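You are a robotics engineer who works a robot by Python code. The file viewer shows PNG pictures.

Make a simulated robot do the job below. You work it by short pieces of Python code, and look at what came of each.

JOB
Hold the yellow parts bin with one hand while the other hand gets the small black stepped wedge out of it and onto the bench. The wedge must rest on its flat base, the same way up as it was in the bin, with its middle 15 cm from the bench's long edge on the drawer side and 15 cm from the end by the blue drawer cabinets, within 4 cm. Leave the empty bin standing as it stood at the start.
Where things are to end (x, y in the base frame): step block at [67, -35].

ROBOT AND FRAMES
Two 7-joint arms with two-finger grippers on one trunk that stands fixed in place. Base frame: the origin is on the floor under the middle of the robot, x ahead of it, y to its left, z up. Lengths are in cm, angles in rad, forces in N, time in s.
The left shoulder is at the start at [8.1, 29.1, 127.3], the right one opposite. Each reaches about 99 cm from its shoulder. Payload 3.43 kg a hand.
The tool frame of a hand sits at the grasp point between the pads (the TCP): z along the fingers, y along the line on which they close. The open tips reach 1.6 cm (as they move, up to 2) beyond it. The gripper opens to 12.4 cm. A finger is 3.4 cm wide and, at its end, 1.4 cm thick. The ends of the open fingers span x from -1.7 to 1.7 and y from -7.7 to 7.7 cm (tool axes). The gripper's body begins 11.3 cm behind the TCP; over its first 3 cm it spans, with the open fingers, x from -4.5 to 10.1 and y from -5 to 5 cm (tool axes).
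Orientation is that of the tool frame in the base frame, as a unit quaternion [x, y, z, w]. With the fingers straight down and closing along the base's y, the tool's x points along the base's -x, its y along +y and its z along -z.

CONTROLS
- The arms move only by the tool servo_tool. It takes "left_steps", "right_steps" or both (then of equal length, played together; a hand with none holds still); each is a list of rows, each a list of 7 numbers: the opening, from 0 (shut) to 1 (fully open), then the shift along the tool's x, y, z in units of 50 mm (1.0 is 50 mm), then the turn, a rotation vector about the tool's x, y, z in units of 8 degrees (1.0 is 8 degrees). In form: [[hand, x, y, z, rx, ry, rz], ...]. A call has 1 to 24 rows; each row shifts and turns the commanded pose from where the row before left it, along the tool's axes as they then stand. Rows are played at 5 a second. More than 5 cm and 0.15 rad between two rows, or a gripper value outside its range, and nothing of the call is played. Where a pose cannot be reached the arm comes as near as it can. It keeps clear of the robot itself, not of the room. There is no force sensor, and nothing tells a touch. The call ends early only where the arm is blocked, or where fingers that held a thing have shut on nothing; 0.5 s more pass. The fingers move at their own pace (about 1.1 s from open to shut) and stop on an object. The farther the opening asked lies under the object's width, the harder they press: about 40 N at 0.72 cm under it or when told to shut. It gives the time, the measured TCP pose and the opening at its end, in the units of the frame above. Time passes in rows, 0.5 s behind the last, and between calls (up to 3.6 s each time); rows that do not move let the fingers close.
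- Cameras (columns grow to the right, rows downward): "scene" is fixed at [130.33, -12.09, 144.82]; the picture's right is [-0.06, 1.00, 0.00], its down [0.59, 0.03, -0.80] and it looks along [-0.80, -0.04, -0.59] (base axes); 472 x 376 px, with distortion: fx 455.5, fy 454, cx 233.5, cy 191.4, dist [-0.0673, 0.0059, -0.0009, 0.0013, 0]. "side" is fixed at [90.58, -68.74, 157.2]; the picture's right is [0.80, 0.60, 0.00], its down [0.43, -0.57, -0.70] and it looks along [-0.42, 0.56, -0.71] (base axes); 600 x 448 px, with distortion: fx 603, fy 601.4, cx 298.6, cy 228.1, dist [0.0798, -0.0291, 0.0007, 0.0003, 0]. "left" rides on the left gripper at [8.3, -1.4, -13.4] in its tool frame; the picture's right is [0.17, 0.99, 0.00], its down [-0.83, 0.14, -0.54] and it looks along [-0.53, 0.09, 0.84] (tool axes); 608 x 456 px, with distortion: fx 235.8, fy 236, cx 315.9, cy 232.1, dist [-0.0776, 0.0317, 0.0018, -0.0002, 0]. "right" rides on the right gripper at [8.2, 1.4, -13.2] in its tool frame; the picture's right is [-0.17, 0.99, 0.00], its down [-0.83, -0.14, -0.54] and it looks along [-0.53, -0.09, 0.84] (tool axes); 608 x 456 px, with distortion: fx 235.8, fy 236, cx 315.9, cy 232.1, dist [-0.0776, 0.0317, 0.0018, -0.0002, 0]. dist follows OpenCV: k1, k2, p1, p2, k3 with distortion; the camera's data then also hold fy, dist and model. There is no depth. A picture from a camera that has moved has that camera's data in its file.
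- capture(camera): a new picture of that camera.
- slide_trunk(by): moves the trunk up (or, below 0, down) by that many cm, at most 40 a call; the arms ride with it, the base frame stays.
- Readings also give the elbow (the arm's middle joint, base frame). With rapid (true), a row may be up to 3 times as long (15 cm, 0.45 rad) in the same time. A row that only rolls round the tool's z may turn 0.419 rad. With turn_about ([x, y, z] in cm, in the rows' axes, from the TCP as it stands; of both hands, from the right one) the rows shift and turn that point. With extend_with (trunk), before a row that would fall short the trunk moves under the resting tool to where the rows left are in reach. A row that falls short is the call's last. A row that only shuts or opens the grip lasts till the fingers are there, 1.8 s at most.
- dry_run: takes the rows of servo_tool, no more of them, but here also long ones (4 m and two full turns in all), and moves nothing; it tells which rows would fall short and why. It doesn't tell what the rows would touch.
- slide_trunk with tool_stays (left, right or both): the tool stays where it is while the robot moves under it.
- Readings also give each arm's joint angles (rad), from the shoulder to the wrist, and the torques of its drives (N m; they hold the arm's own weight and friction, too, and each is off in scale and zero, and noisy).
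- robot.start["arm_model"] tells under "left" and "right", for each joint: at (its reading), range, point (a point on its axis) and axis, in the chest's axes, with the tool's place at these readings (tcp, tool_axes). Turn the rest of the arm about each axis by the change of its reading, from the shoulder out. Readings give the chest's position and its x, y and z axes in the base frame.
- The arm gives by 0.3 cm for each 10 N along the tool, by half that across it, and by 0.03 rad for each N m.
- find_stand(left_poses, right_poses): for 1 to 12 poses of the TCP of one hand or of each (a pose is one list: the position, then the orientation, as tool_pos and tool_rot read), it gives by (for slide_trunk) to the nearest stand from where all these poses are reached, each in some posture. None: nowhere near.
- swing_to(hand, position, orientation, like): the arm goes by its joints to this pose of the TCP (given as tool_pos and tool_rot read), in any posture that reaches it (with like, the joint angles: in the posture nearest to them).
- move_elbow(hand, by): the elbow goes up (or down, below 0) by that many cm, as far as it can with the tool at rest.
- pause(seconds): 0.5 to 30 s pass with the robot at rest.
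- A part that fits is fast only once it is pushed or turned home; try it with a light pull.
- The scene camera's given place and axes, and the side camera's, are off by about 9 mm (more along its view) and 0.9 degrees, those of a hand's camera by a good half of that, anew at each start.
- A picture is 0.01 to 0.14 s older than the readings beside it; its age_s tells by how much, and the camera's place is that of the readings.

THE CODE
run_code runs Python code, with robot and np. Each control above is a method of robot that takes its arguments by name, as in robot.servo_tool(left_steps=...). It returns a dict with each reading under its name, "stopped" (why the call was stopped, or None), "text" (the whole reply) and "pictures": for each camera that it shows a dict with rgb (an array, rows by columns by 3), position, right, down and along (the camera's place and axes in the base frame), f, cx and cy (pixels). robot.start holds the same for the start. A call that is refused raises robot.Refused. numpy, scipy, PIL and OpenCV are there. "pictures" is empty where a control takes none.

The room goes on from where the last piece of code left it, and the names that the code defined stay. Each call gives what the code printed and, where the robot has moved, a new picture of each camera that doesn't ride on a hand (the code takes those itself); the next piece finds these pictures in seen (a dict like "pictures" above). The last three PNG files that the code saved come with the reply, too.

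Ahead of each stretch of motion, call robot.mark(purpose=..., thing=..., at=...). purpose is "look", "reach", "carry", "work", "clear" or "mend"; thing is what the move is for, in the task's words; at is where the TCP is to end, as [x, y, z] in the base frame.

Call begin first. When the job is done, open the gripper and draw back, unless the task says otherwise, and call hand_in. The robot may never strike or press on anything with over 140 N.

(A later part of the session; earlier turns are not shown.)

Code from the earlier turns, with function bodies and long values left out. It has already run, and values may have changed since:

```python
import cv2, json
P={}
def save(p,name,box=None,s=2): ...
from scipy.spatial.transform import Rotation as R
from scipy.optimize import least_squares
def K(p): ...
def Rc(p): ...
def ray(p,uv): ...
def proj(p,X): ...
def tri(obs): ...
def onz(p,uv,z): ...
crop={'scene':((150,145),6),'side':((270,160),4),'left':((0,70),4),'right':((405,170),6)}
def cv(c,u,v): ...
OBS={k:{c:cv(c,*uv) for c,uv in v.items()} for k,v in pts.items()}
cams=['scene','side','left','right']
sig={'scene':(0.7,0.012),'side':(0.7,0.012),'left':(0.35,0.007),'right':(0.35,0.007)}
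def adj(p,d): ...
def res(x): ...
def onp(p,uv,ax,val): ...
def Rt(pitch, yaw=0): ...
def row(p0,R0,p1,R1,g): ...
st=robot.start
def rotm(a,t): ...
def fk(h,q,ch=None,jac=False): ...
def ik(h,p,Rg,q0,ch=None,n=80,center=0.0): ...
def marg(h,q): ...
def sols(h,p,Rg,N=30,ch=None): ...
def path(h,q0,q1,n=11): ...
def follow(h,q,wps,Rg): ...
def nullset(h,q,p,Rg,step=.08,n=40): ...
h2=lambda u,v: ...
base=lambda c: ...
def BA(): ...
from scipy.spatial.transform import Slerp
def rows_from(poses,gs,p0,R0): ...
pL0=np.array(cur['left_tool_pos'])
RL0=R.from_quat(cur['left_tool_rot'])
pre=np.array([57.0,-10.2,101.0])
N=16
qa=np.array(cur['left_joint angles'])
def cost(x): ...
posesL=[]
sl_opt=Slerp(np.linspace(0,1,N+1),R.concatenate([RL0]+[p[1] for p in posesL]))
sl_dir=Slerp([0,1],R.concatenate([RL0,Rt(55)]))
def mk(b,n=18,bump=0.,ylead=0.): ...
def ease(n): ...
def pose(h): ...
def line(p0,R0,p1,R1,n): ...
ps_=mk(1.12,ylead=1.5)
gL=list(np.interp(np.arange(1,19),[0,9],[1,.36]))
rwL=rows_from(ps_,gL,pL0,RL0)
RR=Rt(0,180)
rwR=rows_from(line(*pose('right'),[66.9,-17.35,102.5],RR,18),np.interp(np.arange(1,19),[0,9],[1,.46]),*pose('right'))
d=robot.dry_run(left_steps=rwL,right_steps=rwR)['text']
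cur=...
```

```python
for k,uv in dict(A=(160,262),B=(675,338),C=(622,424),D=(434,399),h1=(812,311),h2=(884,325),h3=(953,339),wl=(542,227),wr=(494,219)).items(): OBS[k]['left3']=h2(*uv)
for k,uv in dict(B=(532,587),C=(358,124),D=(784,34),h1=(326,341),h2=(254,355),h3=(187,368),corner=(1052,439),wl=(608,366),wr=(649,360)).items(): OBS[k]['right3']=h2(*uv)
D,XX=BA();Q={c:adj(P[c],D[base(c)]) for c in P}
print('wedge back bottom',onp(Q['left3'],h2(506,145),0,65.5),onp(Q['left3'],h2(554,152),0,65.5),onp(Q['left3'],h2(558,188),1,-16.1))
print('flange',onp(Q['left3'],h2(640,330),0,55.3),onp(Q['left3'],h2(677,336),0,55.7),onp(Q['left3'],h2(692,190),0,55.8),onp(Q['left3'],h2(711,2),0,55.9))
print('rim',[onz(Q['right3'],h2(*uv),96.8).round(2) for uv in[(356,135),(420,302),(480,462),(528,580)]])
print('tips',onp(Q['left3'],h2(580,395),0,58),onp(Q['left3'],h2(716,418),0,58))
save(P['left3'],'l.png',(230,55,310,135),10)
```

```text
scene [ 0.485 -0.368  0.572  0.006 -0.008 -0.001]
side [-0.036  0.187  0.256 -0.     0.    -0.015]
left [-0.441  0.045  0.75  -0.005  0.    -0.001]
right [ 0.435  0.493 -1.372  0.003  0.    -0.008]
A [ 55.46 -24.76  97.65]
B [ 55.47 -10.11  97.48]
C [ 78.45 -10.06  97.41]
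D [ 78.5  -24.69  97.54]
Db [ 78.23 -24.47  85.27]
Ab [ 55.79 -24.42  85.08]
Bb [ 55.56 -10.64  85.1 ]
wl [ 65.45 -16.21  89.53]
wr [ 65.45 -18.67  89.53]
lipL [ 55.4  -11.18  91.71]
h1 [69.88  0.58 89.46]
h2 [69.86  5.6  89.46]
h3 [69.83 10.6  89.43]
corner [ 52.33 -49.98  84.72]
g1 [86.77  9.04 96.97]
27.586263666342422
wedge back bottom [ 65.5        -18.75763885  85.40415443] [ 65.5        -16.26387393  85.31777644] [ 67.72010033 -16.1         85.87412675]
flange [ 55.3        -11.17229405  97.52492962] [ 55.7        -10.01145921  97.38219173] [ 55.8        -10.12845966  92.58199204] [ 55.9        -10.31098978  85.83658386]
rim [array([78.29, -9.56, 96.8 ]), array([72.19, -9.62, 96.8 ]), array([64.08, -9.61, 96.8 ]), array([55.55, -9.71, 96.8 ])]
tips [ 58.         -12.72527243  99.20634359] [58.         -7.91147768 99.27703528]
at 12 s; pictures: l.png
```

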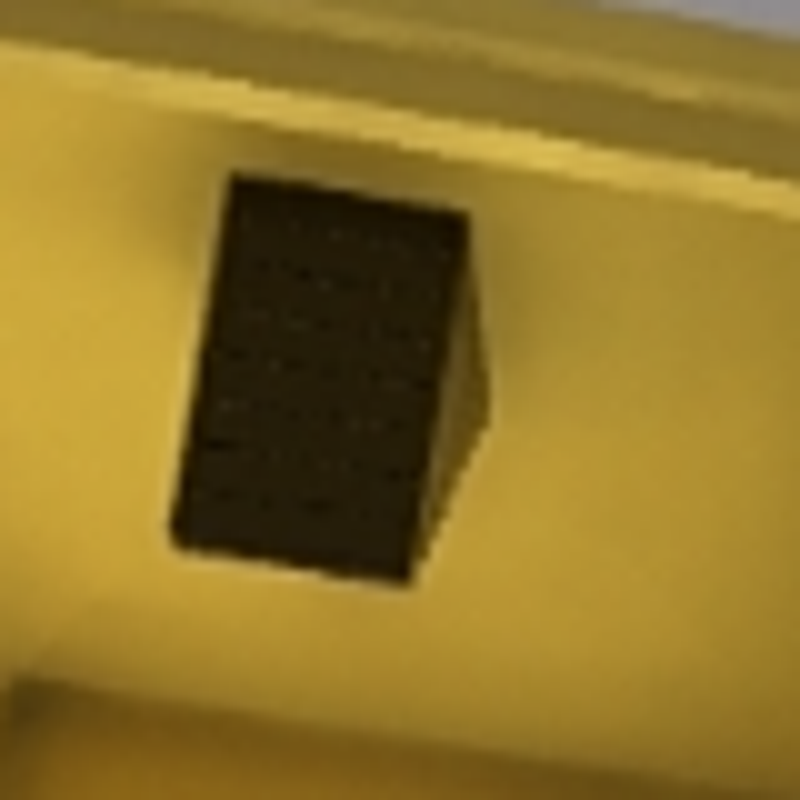

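```python
T0={h:(np.array(st[h+'_tool_pos']),R.from_quat(st[h+'_tool_rot'])) for h in('left','right')}
T3={h:pose(h) for h in('left','right')}
HO=[('left3',T3['left'],(1,-1),h2(357,802)),('left3',T3['left'],(1,1),h2(966,843)),
('right3',T3['right'],(1,-1),h2(376,744)),('right3',T3['right'],(1,1),h2(829,708)),
('scene',T0['left'],(-1,-1),(300+352/6-.5,388/6-.5)),('scene',T0['left'],(-1,1),(300+642/6-.5,398/6-.5)),
('side',T0['right'],(-1,-1),(85/4-.5,570/4-.5)),('side',T0['right'],(-1,1),(359/4-.5,425/4-.5)),
('left3',T3['right'],(-1,-1),h2(521,693))]
def BA2():
    keys=list(OBS);X0=np.array([XX[k] for k in keys])
    def res(x):
        r=[];Dd={c:x[6*i:6*i+6] for i,c in enumerate(cams)}
        for c in cams: r+=list(Dd[c][:3]/sig[c][0]/[1,1,2])+list(Dd[c][3:]/sig[c][1])
        Q={c:adj(P[c],Dd[base(c)]) for c in P};H=x[24:27];X=x[27:].reshape(-1,3)
        for k,Xi in zip(keys,X):
            for c,uv in OBS[k].items(): r+=list((proj(Q[c],Xi)[0]-uv)/(1.6 if k in 'A B C D Db Ab Bb lipL corner g1'.split() else .7))
        for c,(p,Rr),(sx,sy),uv in HO: r+=list((proj(Q[c],p+Rr.apply(H*[sx,sy,1]))[0]-uv)/1.5)
        return np.array(r)
    s=least_squares(res,np.r_[np.concatenate([D[c] for c in cams]),[2.3,3.8,-11],X0.ravel()])
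    Dd={c:s.x[6*i:6*i+6] for i,c in enumerate(cams)}
    for c in cams: print(c,Dd[c].round(3))
    sd=np.sqrt(np.diag(np.linalg.inv(s.jac.T@s.jac)))[27:].reshape(-1,3)
    Y=dict(zip(keys,s.x[27:].reshape(-1,3)))
    for k,e in zip(keys,sd): print(k,Y[k].round(2),e.round(2))
    print(s.cost,s.x[24:27],s.fun[-18:].round(1));return Dd,Y
D,XX=BA2();Q={c:adj(P[c],D[base(c)]) for c in P}
xb=XX['wl'][0]
print('wedge back bottom',onp(Q['left3'],(230+23.0-.5,55+17.2-.5),0,xb),onp(Q['left3'],(230+47-.5,55+21.1-.5),0,xb))
print('toe',onz(Q['right3'],h2(602,299),85.6),onz(Q['right3'],h2(640,293),85.6))
print('flange',onp(Q['left3'],h2(640,330),0,55.3),onp(Q['left3'],h2(677,336),0,55.7),onp(Q['left3'],h2(692,190),0,55.8),onp(Q['left3'],h2(711,2),0,55.9))
print('rim',[onz(Q['right3'],h2(*uv),XX['B'][2]).round(2) for uv in[(356,135),(420,302),(480,462),(528,580)]])
```

```text
scene [ 0.294 -0.341  0.355  0.007 -0.005 -0.001]
side [-0.106  0.131 -0.153  0.     0.002 -0.014]
left [-0.213  0.05   0.787 -0.008 -0.004 -0.001]
right [ 0.348  0.494 -1.607  0.003 -0.    -0.006]
A [ 55.52 -24.65  97.66] [0.11 0.1  0.12]
B [55.5  -9.95 97.52] [0.1  0.07 0.11]
C [78.61 -9.98 97.51] [0.1  0.12 0.18]
D [ 78.63 -24.67  97.64] [0.09 0.09 0.16]
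Db [ 78.33 -24.43  85.29] [0.24 0.23 0.41]
Ab [ 55.8  -24.38  85.11] [0.22 0.28 0.45]
Bb [ 55.65 -10.52  85.08] [0.19 0.19 0.35]
wl [ 65.53 -16.11  89.57] [0.07 0.06 0.1 ]
wr [ 65.54 -18.57  89.58] [0.08 0.06 0.1 ]
lipL [ 55.43 -11.07  91.75] [0.2  0.22 0.28]
h1 [70.    0.71 89.54] [0.09 0.09 0.12]
h2 [69.99  5.73 89.54] [0.09 0.1  0.12]
h3 [69.97 10.73 89.52] [0.1  0.12 0.13]
corner [ 52.29 -50.04  84.75] [0.17 0.15 0.24]
g1 [86.92  9.12 97.07] [0.25 0.19 0.21]
17.25010224670867 [  1.22053099   3.81856262 -10.69332251] [ 0.3 -0.8 -0.   0.5 -0.   0.2  0.1  0.1  0.   0.1 -0.  -0.1 -0.1  0.3 -0.5  0.   0.7  1.1]
wedge back bottom [ 65.53300455 -18.59435229  85.46114473] [ 65.53300455 -16.09521225  85.4257884 ]
toe [ 68.71976692 -16.04770404  85.6       ] [ 68.70563741 -18.56046139  85.6       ]
flange [ 55.3        -10.98709054  97.56626836] [55.7        -9.83118137 97.42715027] [55.8        -9.94880319 92.65489238] [ 55.9        -10.13137853  85.97062852]
rim [array([78.36, -9.77, 97.52]), array([72.42, -9.82, 97.52]), array([64.51, -9.79, 97.52]), array([56.21, -9.88, 97.52])]
at 12 s; pictures: none, as the robot has not moved
```

```python
gp=[60,-10.06,94.6]
rwL=rows_from(line(*pose('left'),gp,Rt(55),5),[.36]*5,*pose('left'))+[[0,0,0,0,0,0,0]]
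d=robot.dry_run(left_steps=rwL)['text'];print(d)
if 'every row' in d:
    robot.mark(purpose='reach',thing='yellow parts bin',at=gp)
    cur=robot.servo_tool(left_steps=rwL);print(cur['text'])
    P['left4']=robot.capture(camera='left')['pictures']['left'];P['right4']=robot.capture(camera='right')['pictures']['right']
    save(P['left4'],'l.png');save(P['right4'],'r.png')
```

```text
every row is in reach
time: 14.3
left_tool_pos: [60.1, -10.32, 94.68]
left_tool_rot: [-0.003, 0.887, -0.001, 0.463]
left_grip_width: 0.31
left_joint angles: [1.447, -0.019, -1.436, 1.689, -0.185, -1.707, 1.627]
left_joint torques: [20.78, -7.62, 9.72, 7.03, 1.07, 0.05, 0.12]
left_elbow: [39.31, 25.1, 104.87]
right_tool_pos: [66.77, -17.37, 102.46]
right_tool_rot: [1.0, 0.001, 0.001, -0.001]
right_grip_width: 5.69
right_joint angles: [2.505, 0.192, -2.197, 1.292, -1.159, 0.546, -0.49]
right_joint torques: [24.4, 1.37, 6.6, -3.54, 0.05, -0.1, -0.05]
right_elbow: [43.86, -34.1, 141.43]
left joints allow a turn about the tool's z of: [5.411, -2.443]
trunk travel left (down, up): [-42.9, 16.1]
chest position: [6.39, 0.05, 128.24]
chest axes: [[0.8743, 0.0, -0.4853], [0.0, 1.0, 0.0], [0.4853, 0.0, 0.8743]]
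at 14 s; pictures: scene, side, l.png, r.png
```

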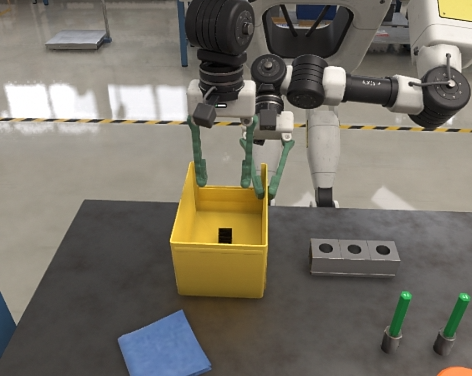

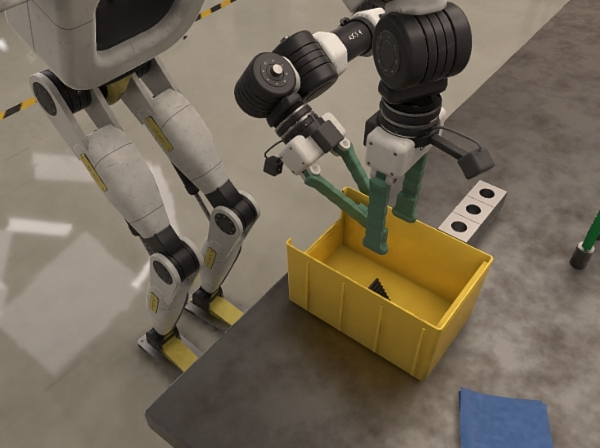

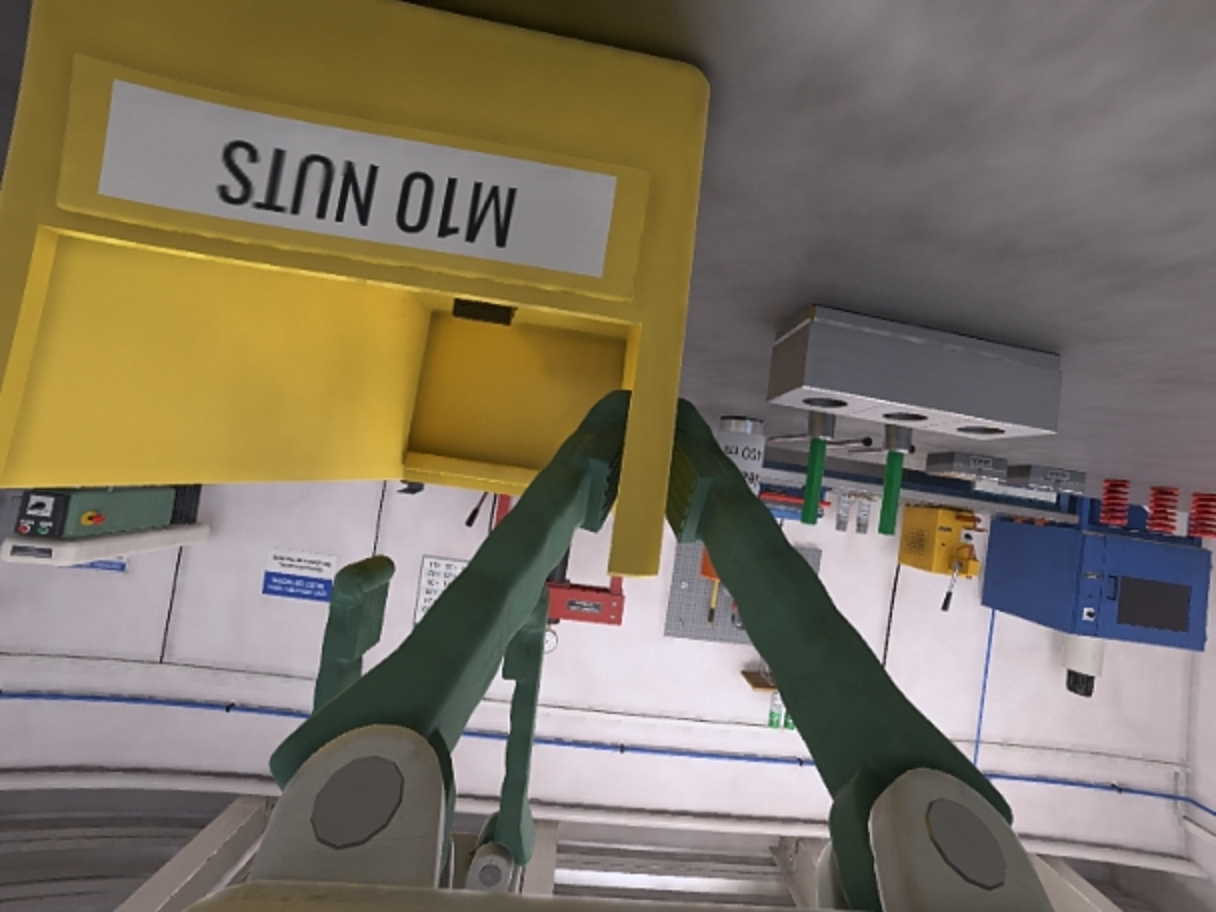

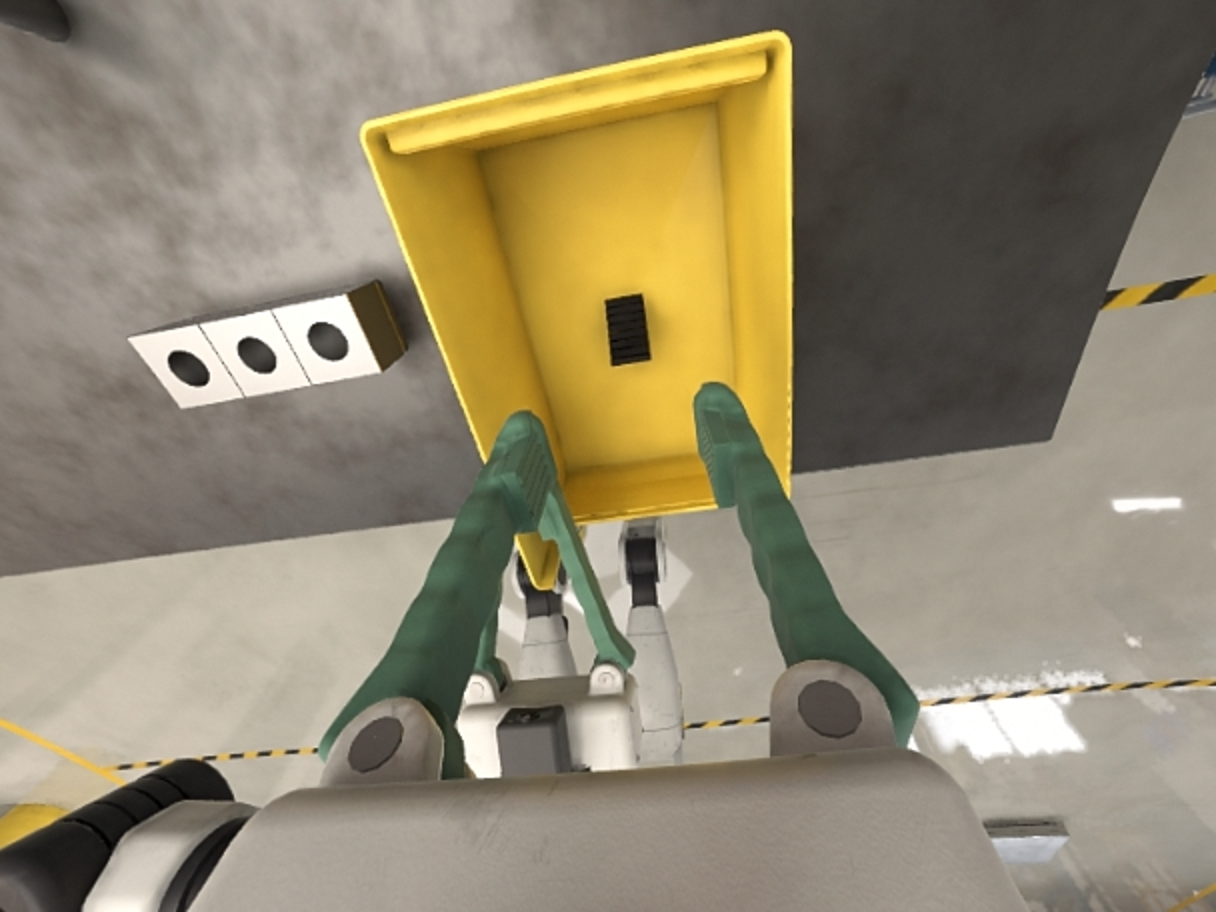

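```python
Q4=adj(P['right4'],D['right'])
a,b=onz(Q4,h2(611,366),89.58),onz(Q4,h2(652,360),89.58);print(a,b)
gR=[66.8,round(float((a[1]+b[1])/2),2),88.0]
rwR=rows_from(line(*pose('right'),gR,RR,8),[.46]*8,*pose('right'))+[[.46,0,0,0,0,0,0],[.12,0,0,0,0,0,0]]
d=robot.dry_run(right_steps=rwR)['text'];print(gR,d)
if 'every row' in d:
    robot.mark(purpose='reach',thing='small black stepped wedge',at=gR)
    cur=robot.servo_tool(right_steps=rwR);print(cur['text'])
    P['left5']=robot.capture(camera='left')['pictures']['left'];P['right5']=robot.capture(camera='right')['pictures']['right']
    save(P['left5'],'l.png');save(P['right5'],'r.png')
```

```text
[ 65.52642967 -16.21281633  89.58      ] [ 65.51329841 -18.75356496  89.58      ]
[66.8, -17.48, 88.0] every row is in reach
time: 17.2
left_tool_pos: [60.12, -10.31, 94.69]
left_tool_rot: [-0.003, 0.887, -0.003, 0.462]
left_grip_width: 0.31
left_joint angles: [1.445, -0.019, -1.436, 1.689, -0.185, -1.707, 1.627]
left_joint torques: [19.99, -8.24, 10.12, 7.49, 0.77, 0.0, -0.01]
left_elbow: [39.31, 25.1, 104.87]
right_tool_pos: [66.91, -17.52, 87.81]
right_tool_rot: [1.0, -0.002, 0.001, 0.003]
right_grip_width: 2.49
right_joint angles: [2.236, 0.183, -2.192, 1.211, -1.061, 0.342, -0.499]
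right_joint torques: [25.43, 1.15, 6.99, -2.35, 0.07, -0.2, -0.12]
right_elbow: [46.18, -33.4, 131.61]
right joints allow a turn about the tool's z of: [3.665, -2.618]
trunk travel left (down, up): [-42.9, 16.1]
chest position: [6.4, 0.13, 128.2]
chest axes: [[0.8743, 0.0, -0.4854], [0.0, 1.0, -0.0001], [0.4854, 0.0001, 0.8743]]
at 17 s; pictures: scene, side, l.png, r.png
```

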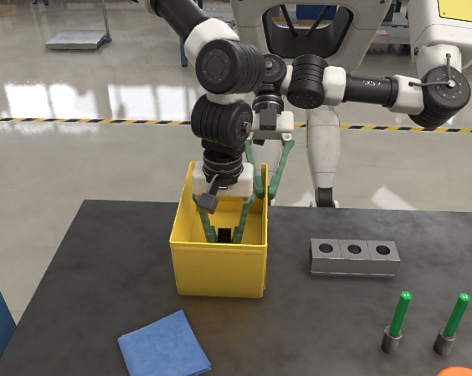

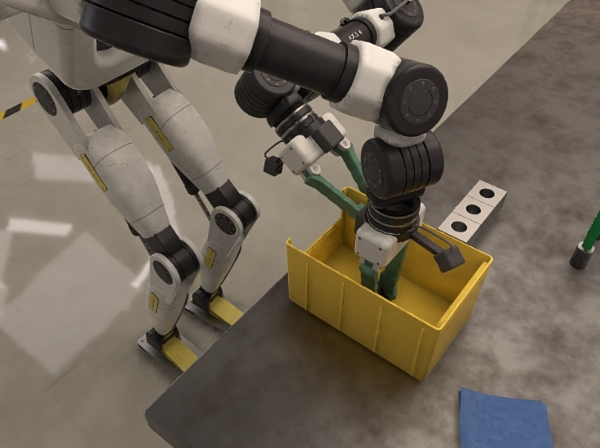

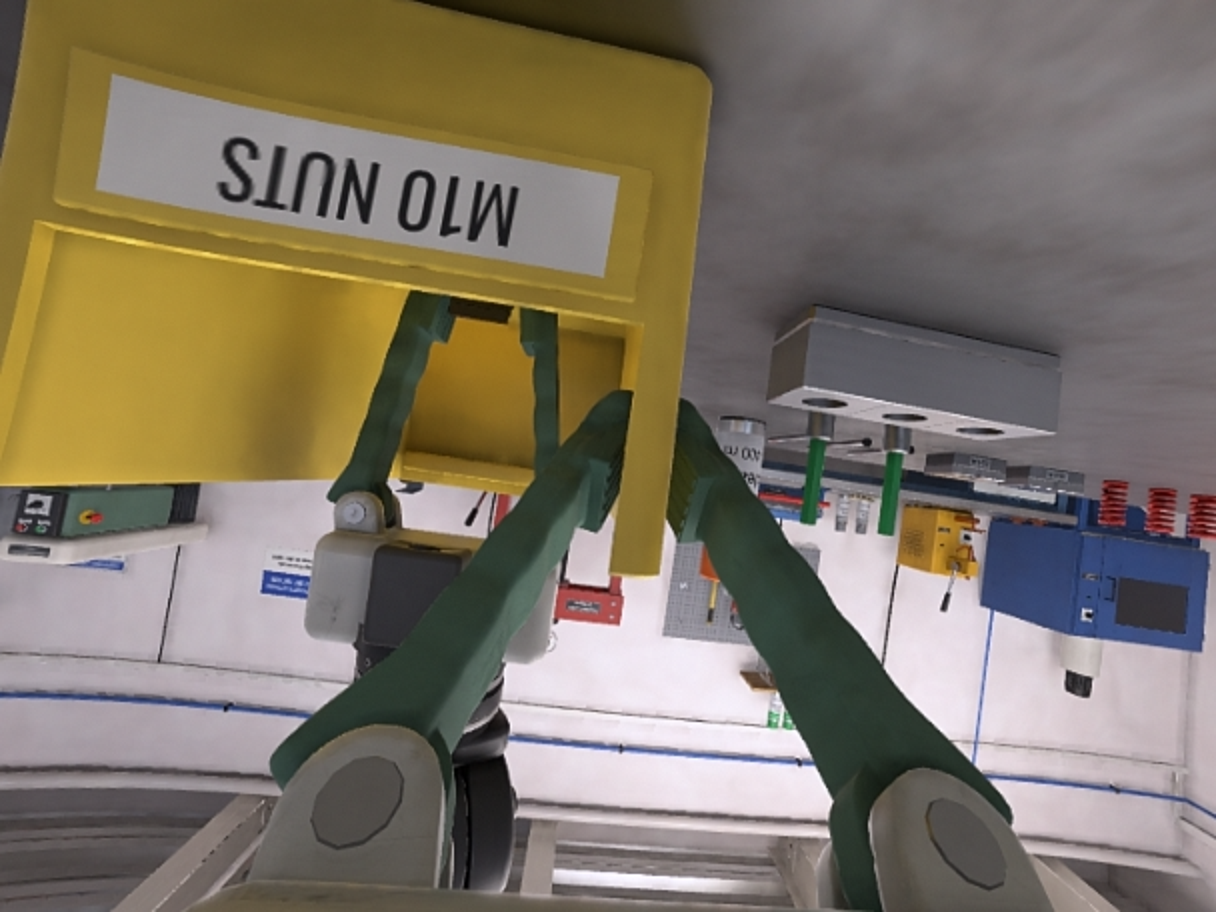

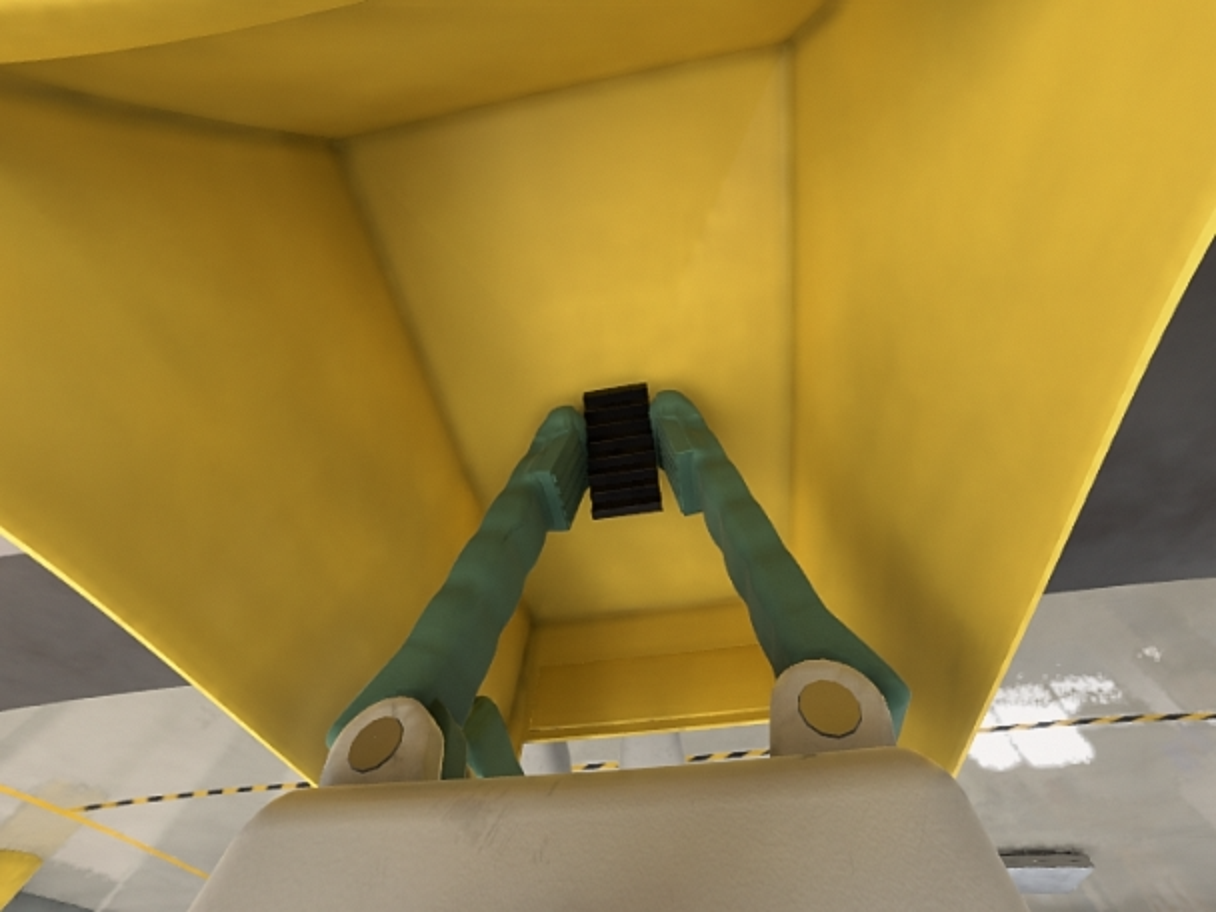

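```python
p0,R0=pose('right');pe=np.array([66.75,-35,87.6])
pl=[p0]
r_=5.5;zt=103.2
for t in np.linspace(0,np.pi/2,12): pl.append([66.85,p0[1]-r_*(1-np.cos(t)),zt-r_+r_*np.sin(t)])
r_=6.5
for t in np.linspace(0,np.pi/2,12): pl.append([66.8,-35+r_-r_*np.sin(t),zt-r_+r_*np.cos(t)])
pl.append(pe);pl=np.array(pl,float)
def along(pl,fr):
    s_=np.r_[0,np.cumsum(np.linalg.norm(np.diff(pl,axis=0),axis=1))]
    return np.array([np.interp(np.array(fr)*s_[-1],s_,pl[:,i]) for i in range(3)]).T
v=np.array([.35,.65,.9]+[1]*12+[.9,.75,.6,.45,.3,.18,.1]);wp=along(pl,np.cumsum(v)/v.sum());print(wp.round(1))
rwR=rows_from([(p,RR) for p in wp],[.12]*len(wp),p0,R0)
d=robot.dry_run(right_steps=rwR)['text'];print(d)
if 'every row' in d:
    robot.mark(purpose='carry',thing='small black stepped wedge',at=[float(x) for x in pe])
    cur=robot.servo_tool(right_steps=rwR);print(cur['text'])
    P['right6']=robot.capture(camera='right')['pictures']['right'];P['side6']=robot.capture(camera='side')['pictures']['side'];P['scene6']=robot.capture(camera='scene')['pictures']['scene']
    save(P['right6'],'r.png');save(P['side6'],'s.png',(250,340,350,430),9);save(P['scene6'],'sc.png',(90,205,170,275),10)
```

```text
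[[ 66.9 -17.5  88.7]
 [ 66.9 -17.5  90.3]
 [ 66.9 -17.5  92.6]
 [ 66.9 -17.5  95.1]
 [ 66.9 -17.5  97.6]
 [ 66.8 -18.1 100.1]
 [ 66.8 -19.6 102. ]
 [ 66.8 -21.9 103.1]
 [ 66.8 -24.4 103.2]
 [ 66.8 -26.9 103.2]
 [ 66.8 -29.4 103.1]
 [ 66.8 -31.8 102.3]
 [ 66.8 -33.7 100.6]
 [ 66.8 -34.8  98.4]
 [ 66.8 -35.   95.9]
 [ 66.8 -35.   93.6]
 [ 66.8 -35.   91.7]
 [ 66.8 -35.   90.2]
 [ 66.8 -35.   89.1]
 [ 66.8 -35.   88.3]
 [ 66.8 -35.   87.9]
 [ 66.8 -35.   87.6]]
every row is in reach
time: 19.2
left_tool_pos: [60.09, -10.31, 94.69]
left_tool_rot: [-0.003, 0.886, -0.001, 0.463]
left_grip_width: 0.31
left_joint angles: [1.447, -0.019, -1.44, 1.689, -0.185, -1.707, 1.628]
left_joint torques: [20.13, -8.08, 11.03, 7.75, 0.91, 0.19, -0.03]
left_elbow: [39.35, 25.26, 104.93]
right_tool_pos: [66.59, -22.78, 103.28]
right_tool_rot: [1.0, -0.003, 0.001, -0.004]
right_grip_width: 1.51
right_joint angles: [2.506, 0.311, -2.161, 1.325, -1.225, 0.504, -0.583]
right_joint torques: [24.26, -0.7, 7.25, -3.5, -0.02, 0.01, -0.14]
right_elbow: [42.85, -38.27, 141.26]
right joints allow a turn about the tool's z of: [3.665, -2.618]
trunk travel left (down, up): [-43.0, 16.1]
chest position: [6.38, 0.08, 128.24]
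chest axes: [[0.8745, 0.0003, -0.485], [-0.0001, 1.0, 0.0004], [0.485, -0.0003, 0.8745]]
stopped in row 9 (right hand): the held thing left the tool; the commanded pose is now the measured one
at 19 s; pictures: scene, side, r.png, s.png, sc.png
```

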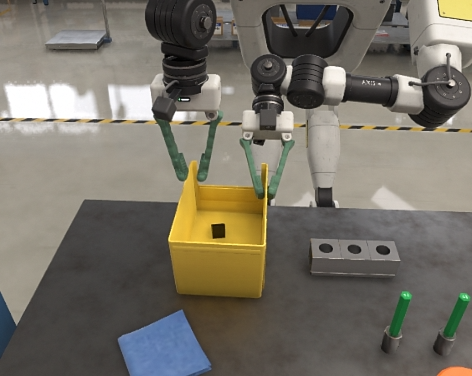

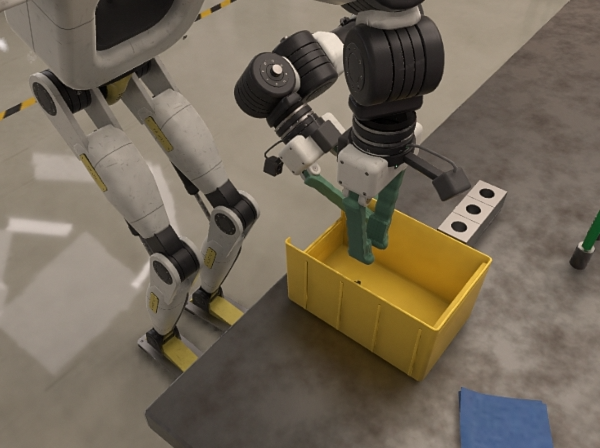

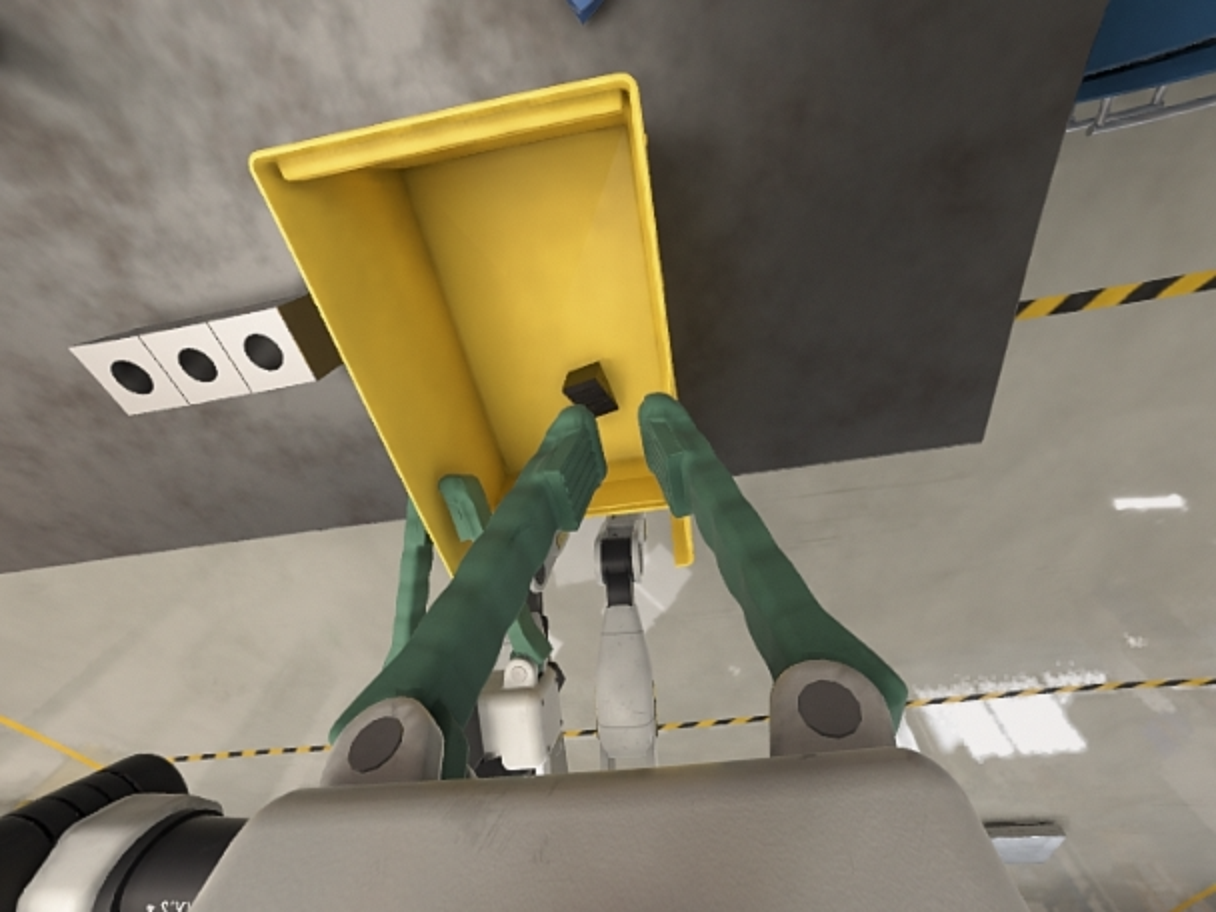

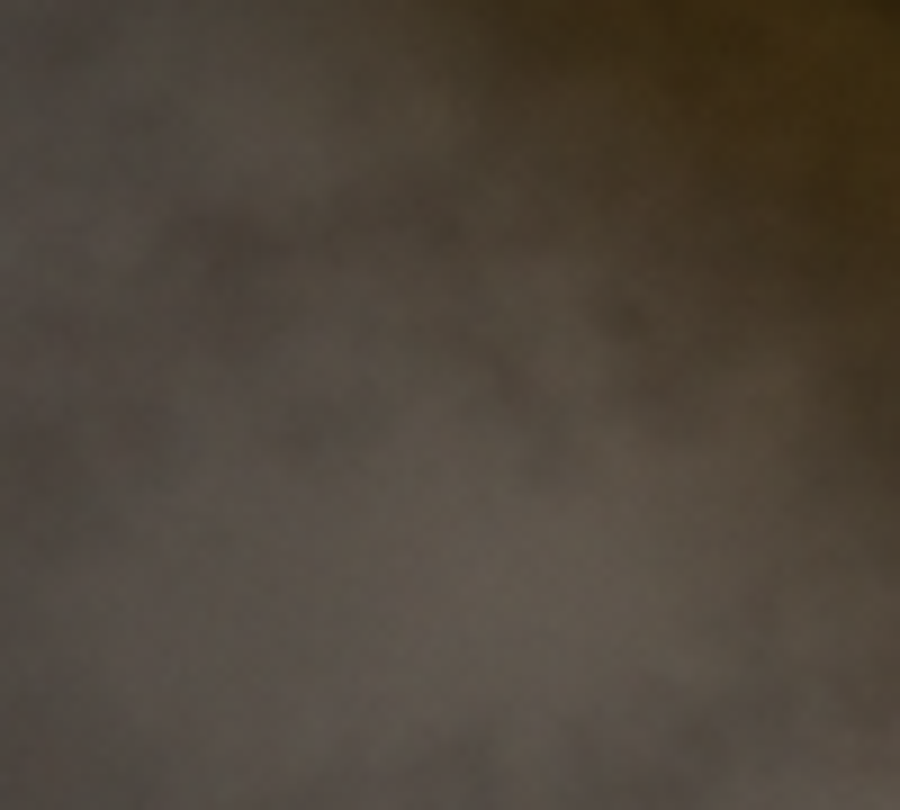

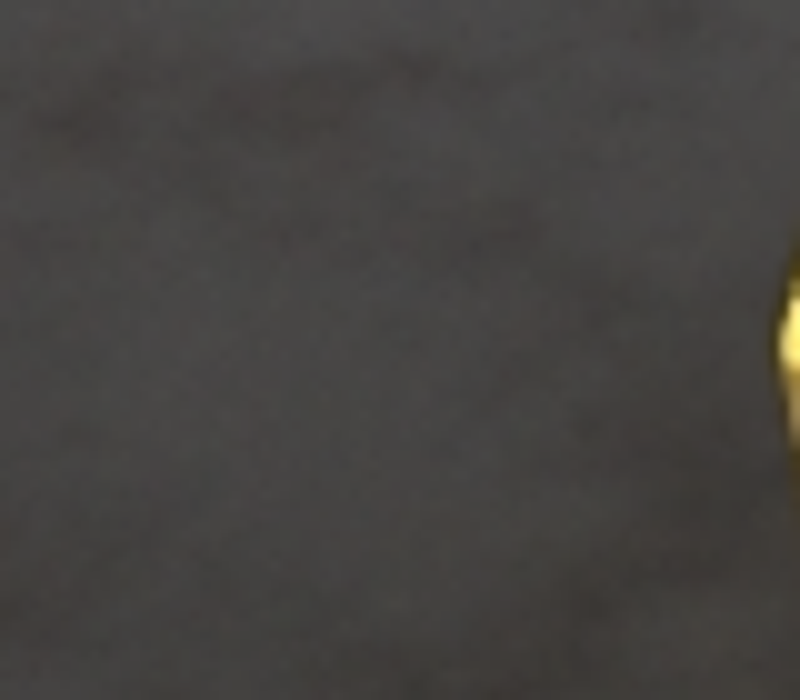

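```python
def avg(c,n=6):
    ps=[robot.capture(camera=c)['pictures'][c] for i in range(n)]
    p=dict(ps[-1]);p['rgb']=np.mean([q['rgb'].astype(float) for q in ps],0).round().astype(np.uint8);return p
for c in cams: P[c+'7']=avg(c)
def gam(p,g=.5): return (255*(p['rgb']/255.)**g).astype(np.uint8)
save(gam(P['right7']),'r.png',(270,170,320,220),18)
save(gam(P['scene7']),'sc.png',(200,212,240,248),22)
save(P['left7'],'l.png')
```

```text
at 19 s; pictures: r.png, sc.png, l.png
```

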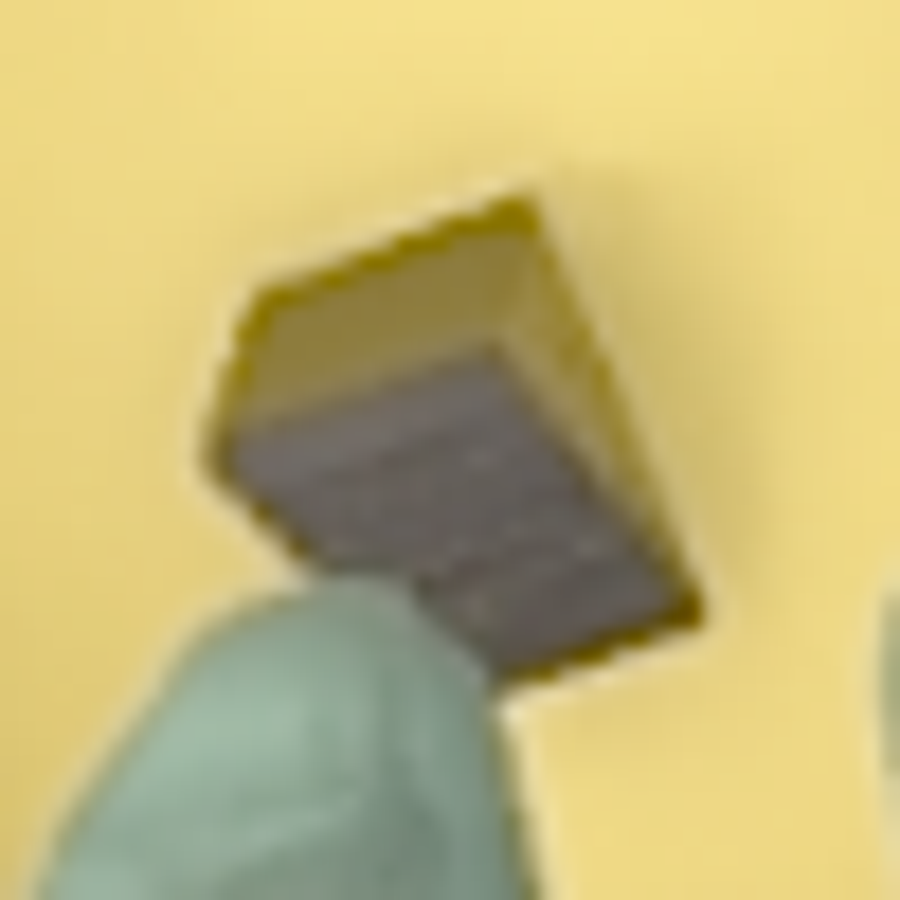

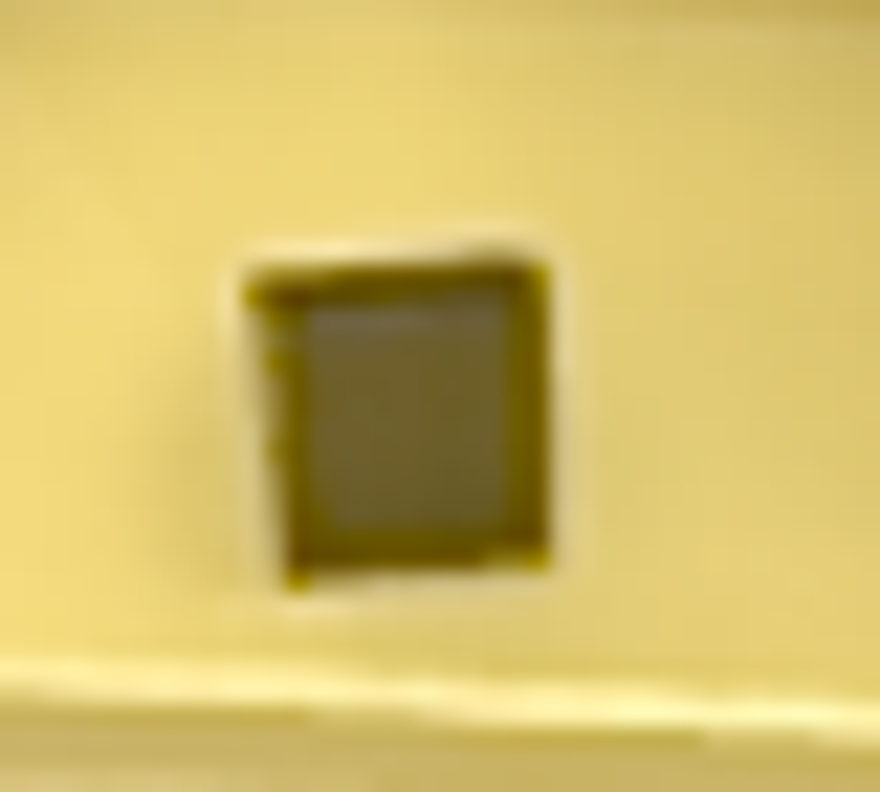

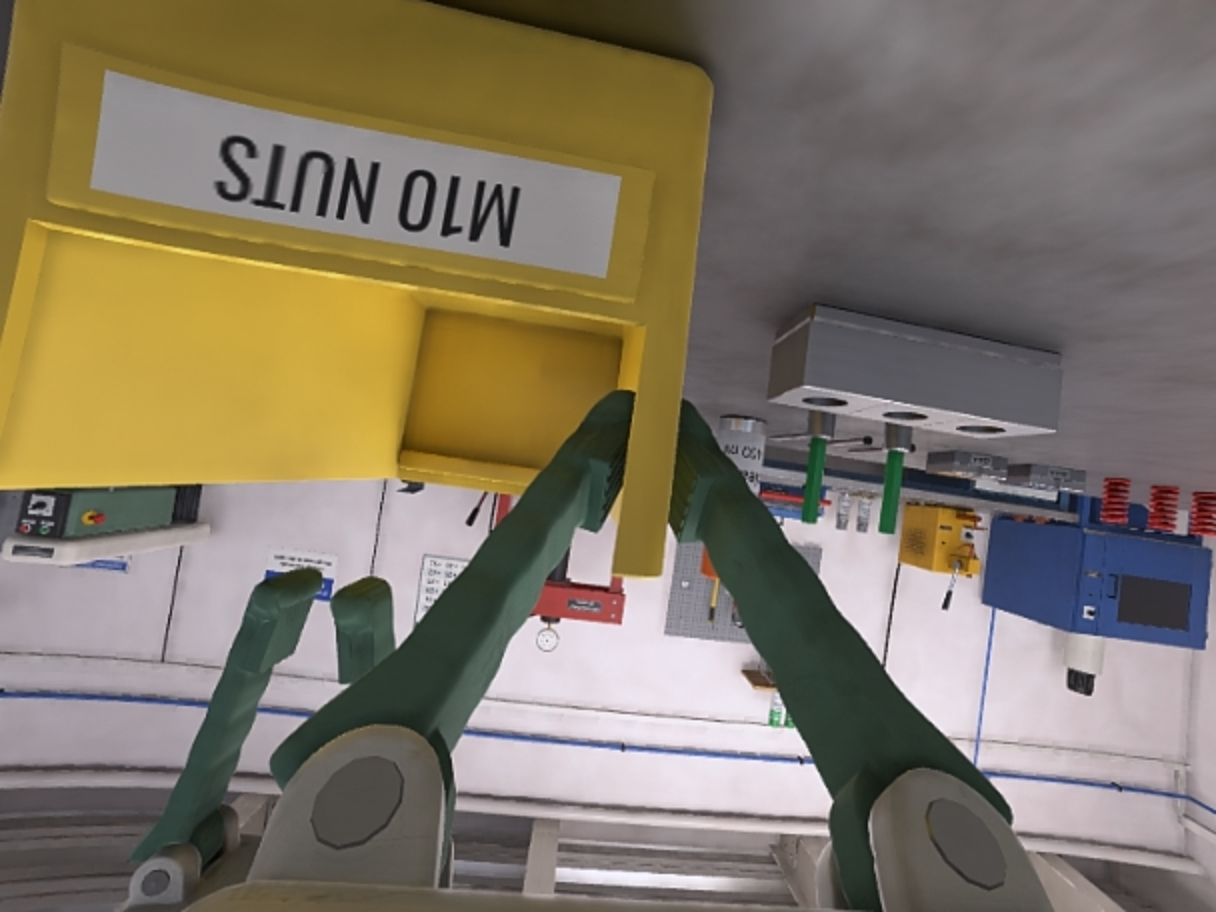

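```python
Q={c:adj(P[c],D[base(c)]) for c in P}
crop['right7']=((270,170),18);crop['scene7']=((200,212),22)
W={}
for n,(a,b) in dict(topL=((205,455),(552,255)),topR=((495,345),(275,280)),botL=((255,290),(552,568)),botR=((533,188),(285,592))).items():
    W[n],e=tri([(Q['right7'],cv('right7',*a)),(Q['scene7'],cv('scene7',*b))]);print(n,W[n].round(2),e)
print('toe',onz(Q['right7'],cv('right7',712,625),85.8),onz(Q['right7'],cv('right7',495,700),85.8))
print('bot',onz(Q['right7'],cv('right7',255,290),85.43),onz(Q['right7'],cv('right7',533,188),85.43))
print('in grip: top',onz(Q['right5'],h2(593,520),89.58),onz(Q['right5'],h2(663,511),89.58),'toe',onz(Q['right5'],h2(584,393),85.5),onz(Q['right5'],h2(647,383),85.5))
save(gam(P['right5'],.7),'r.png',(250,175,370,280),8)
save(gam(P['left7'],.7),'l.png',(100,275,215,360),8)
im=np.hstack([cv2.resize(gam(P['scene7'],.7)[110:195,155:230],None,fx=10,fy=10,interpolation=cv2.INTER_CUBIC),cv2.resize(gam(P['side7'],.7)[205:290,335:400],None,fx=10,fy=10,interpolation=cv2.INTER_CUBIC)])
save(im,'sc.png',None,1)
```

```text
topL [ 63.66 -17.68  89.03] [0.04, 0.04]
topR [ 64.2  -20.02  89.1 ] [0.02, 0.02]
botL [ 63.61 -17.66  85.42] [0.05, 0.05]
botR [ 64.06 -20.03  85.38] [0.01, 0.01]
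toe [ 60.1885195  -20.80233748  85.8       ] [ 59.79035461 -18.85176638  85.8       ]
bot [ 63.59315548 -17.60911951  85.43      ] [ 64.07577098 -20.02724896  85.43      ]
in grip: top [ 65.43017088 -16.30755454  89.58      ] [ 65.41803861 -18.78373637  89.58      ] toe [ 68.50536946 -16.30811315  85.5       ] [ 68.5084616  -18.79832415  85.5       ]
at 19 s; pictures: r.png, l.png, sc.png
```

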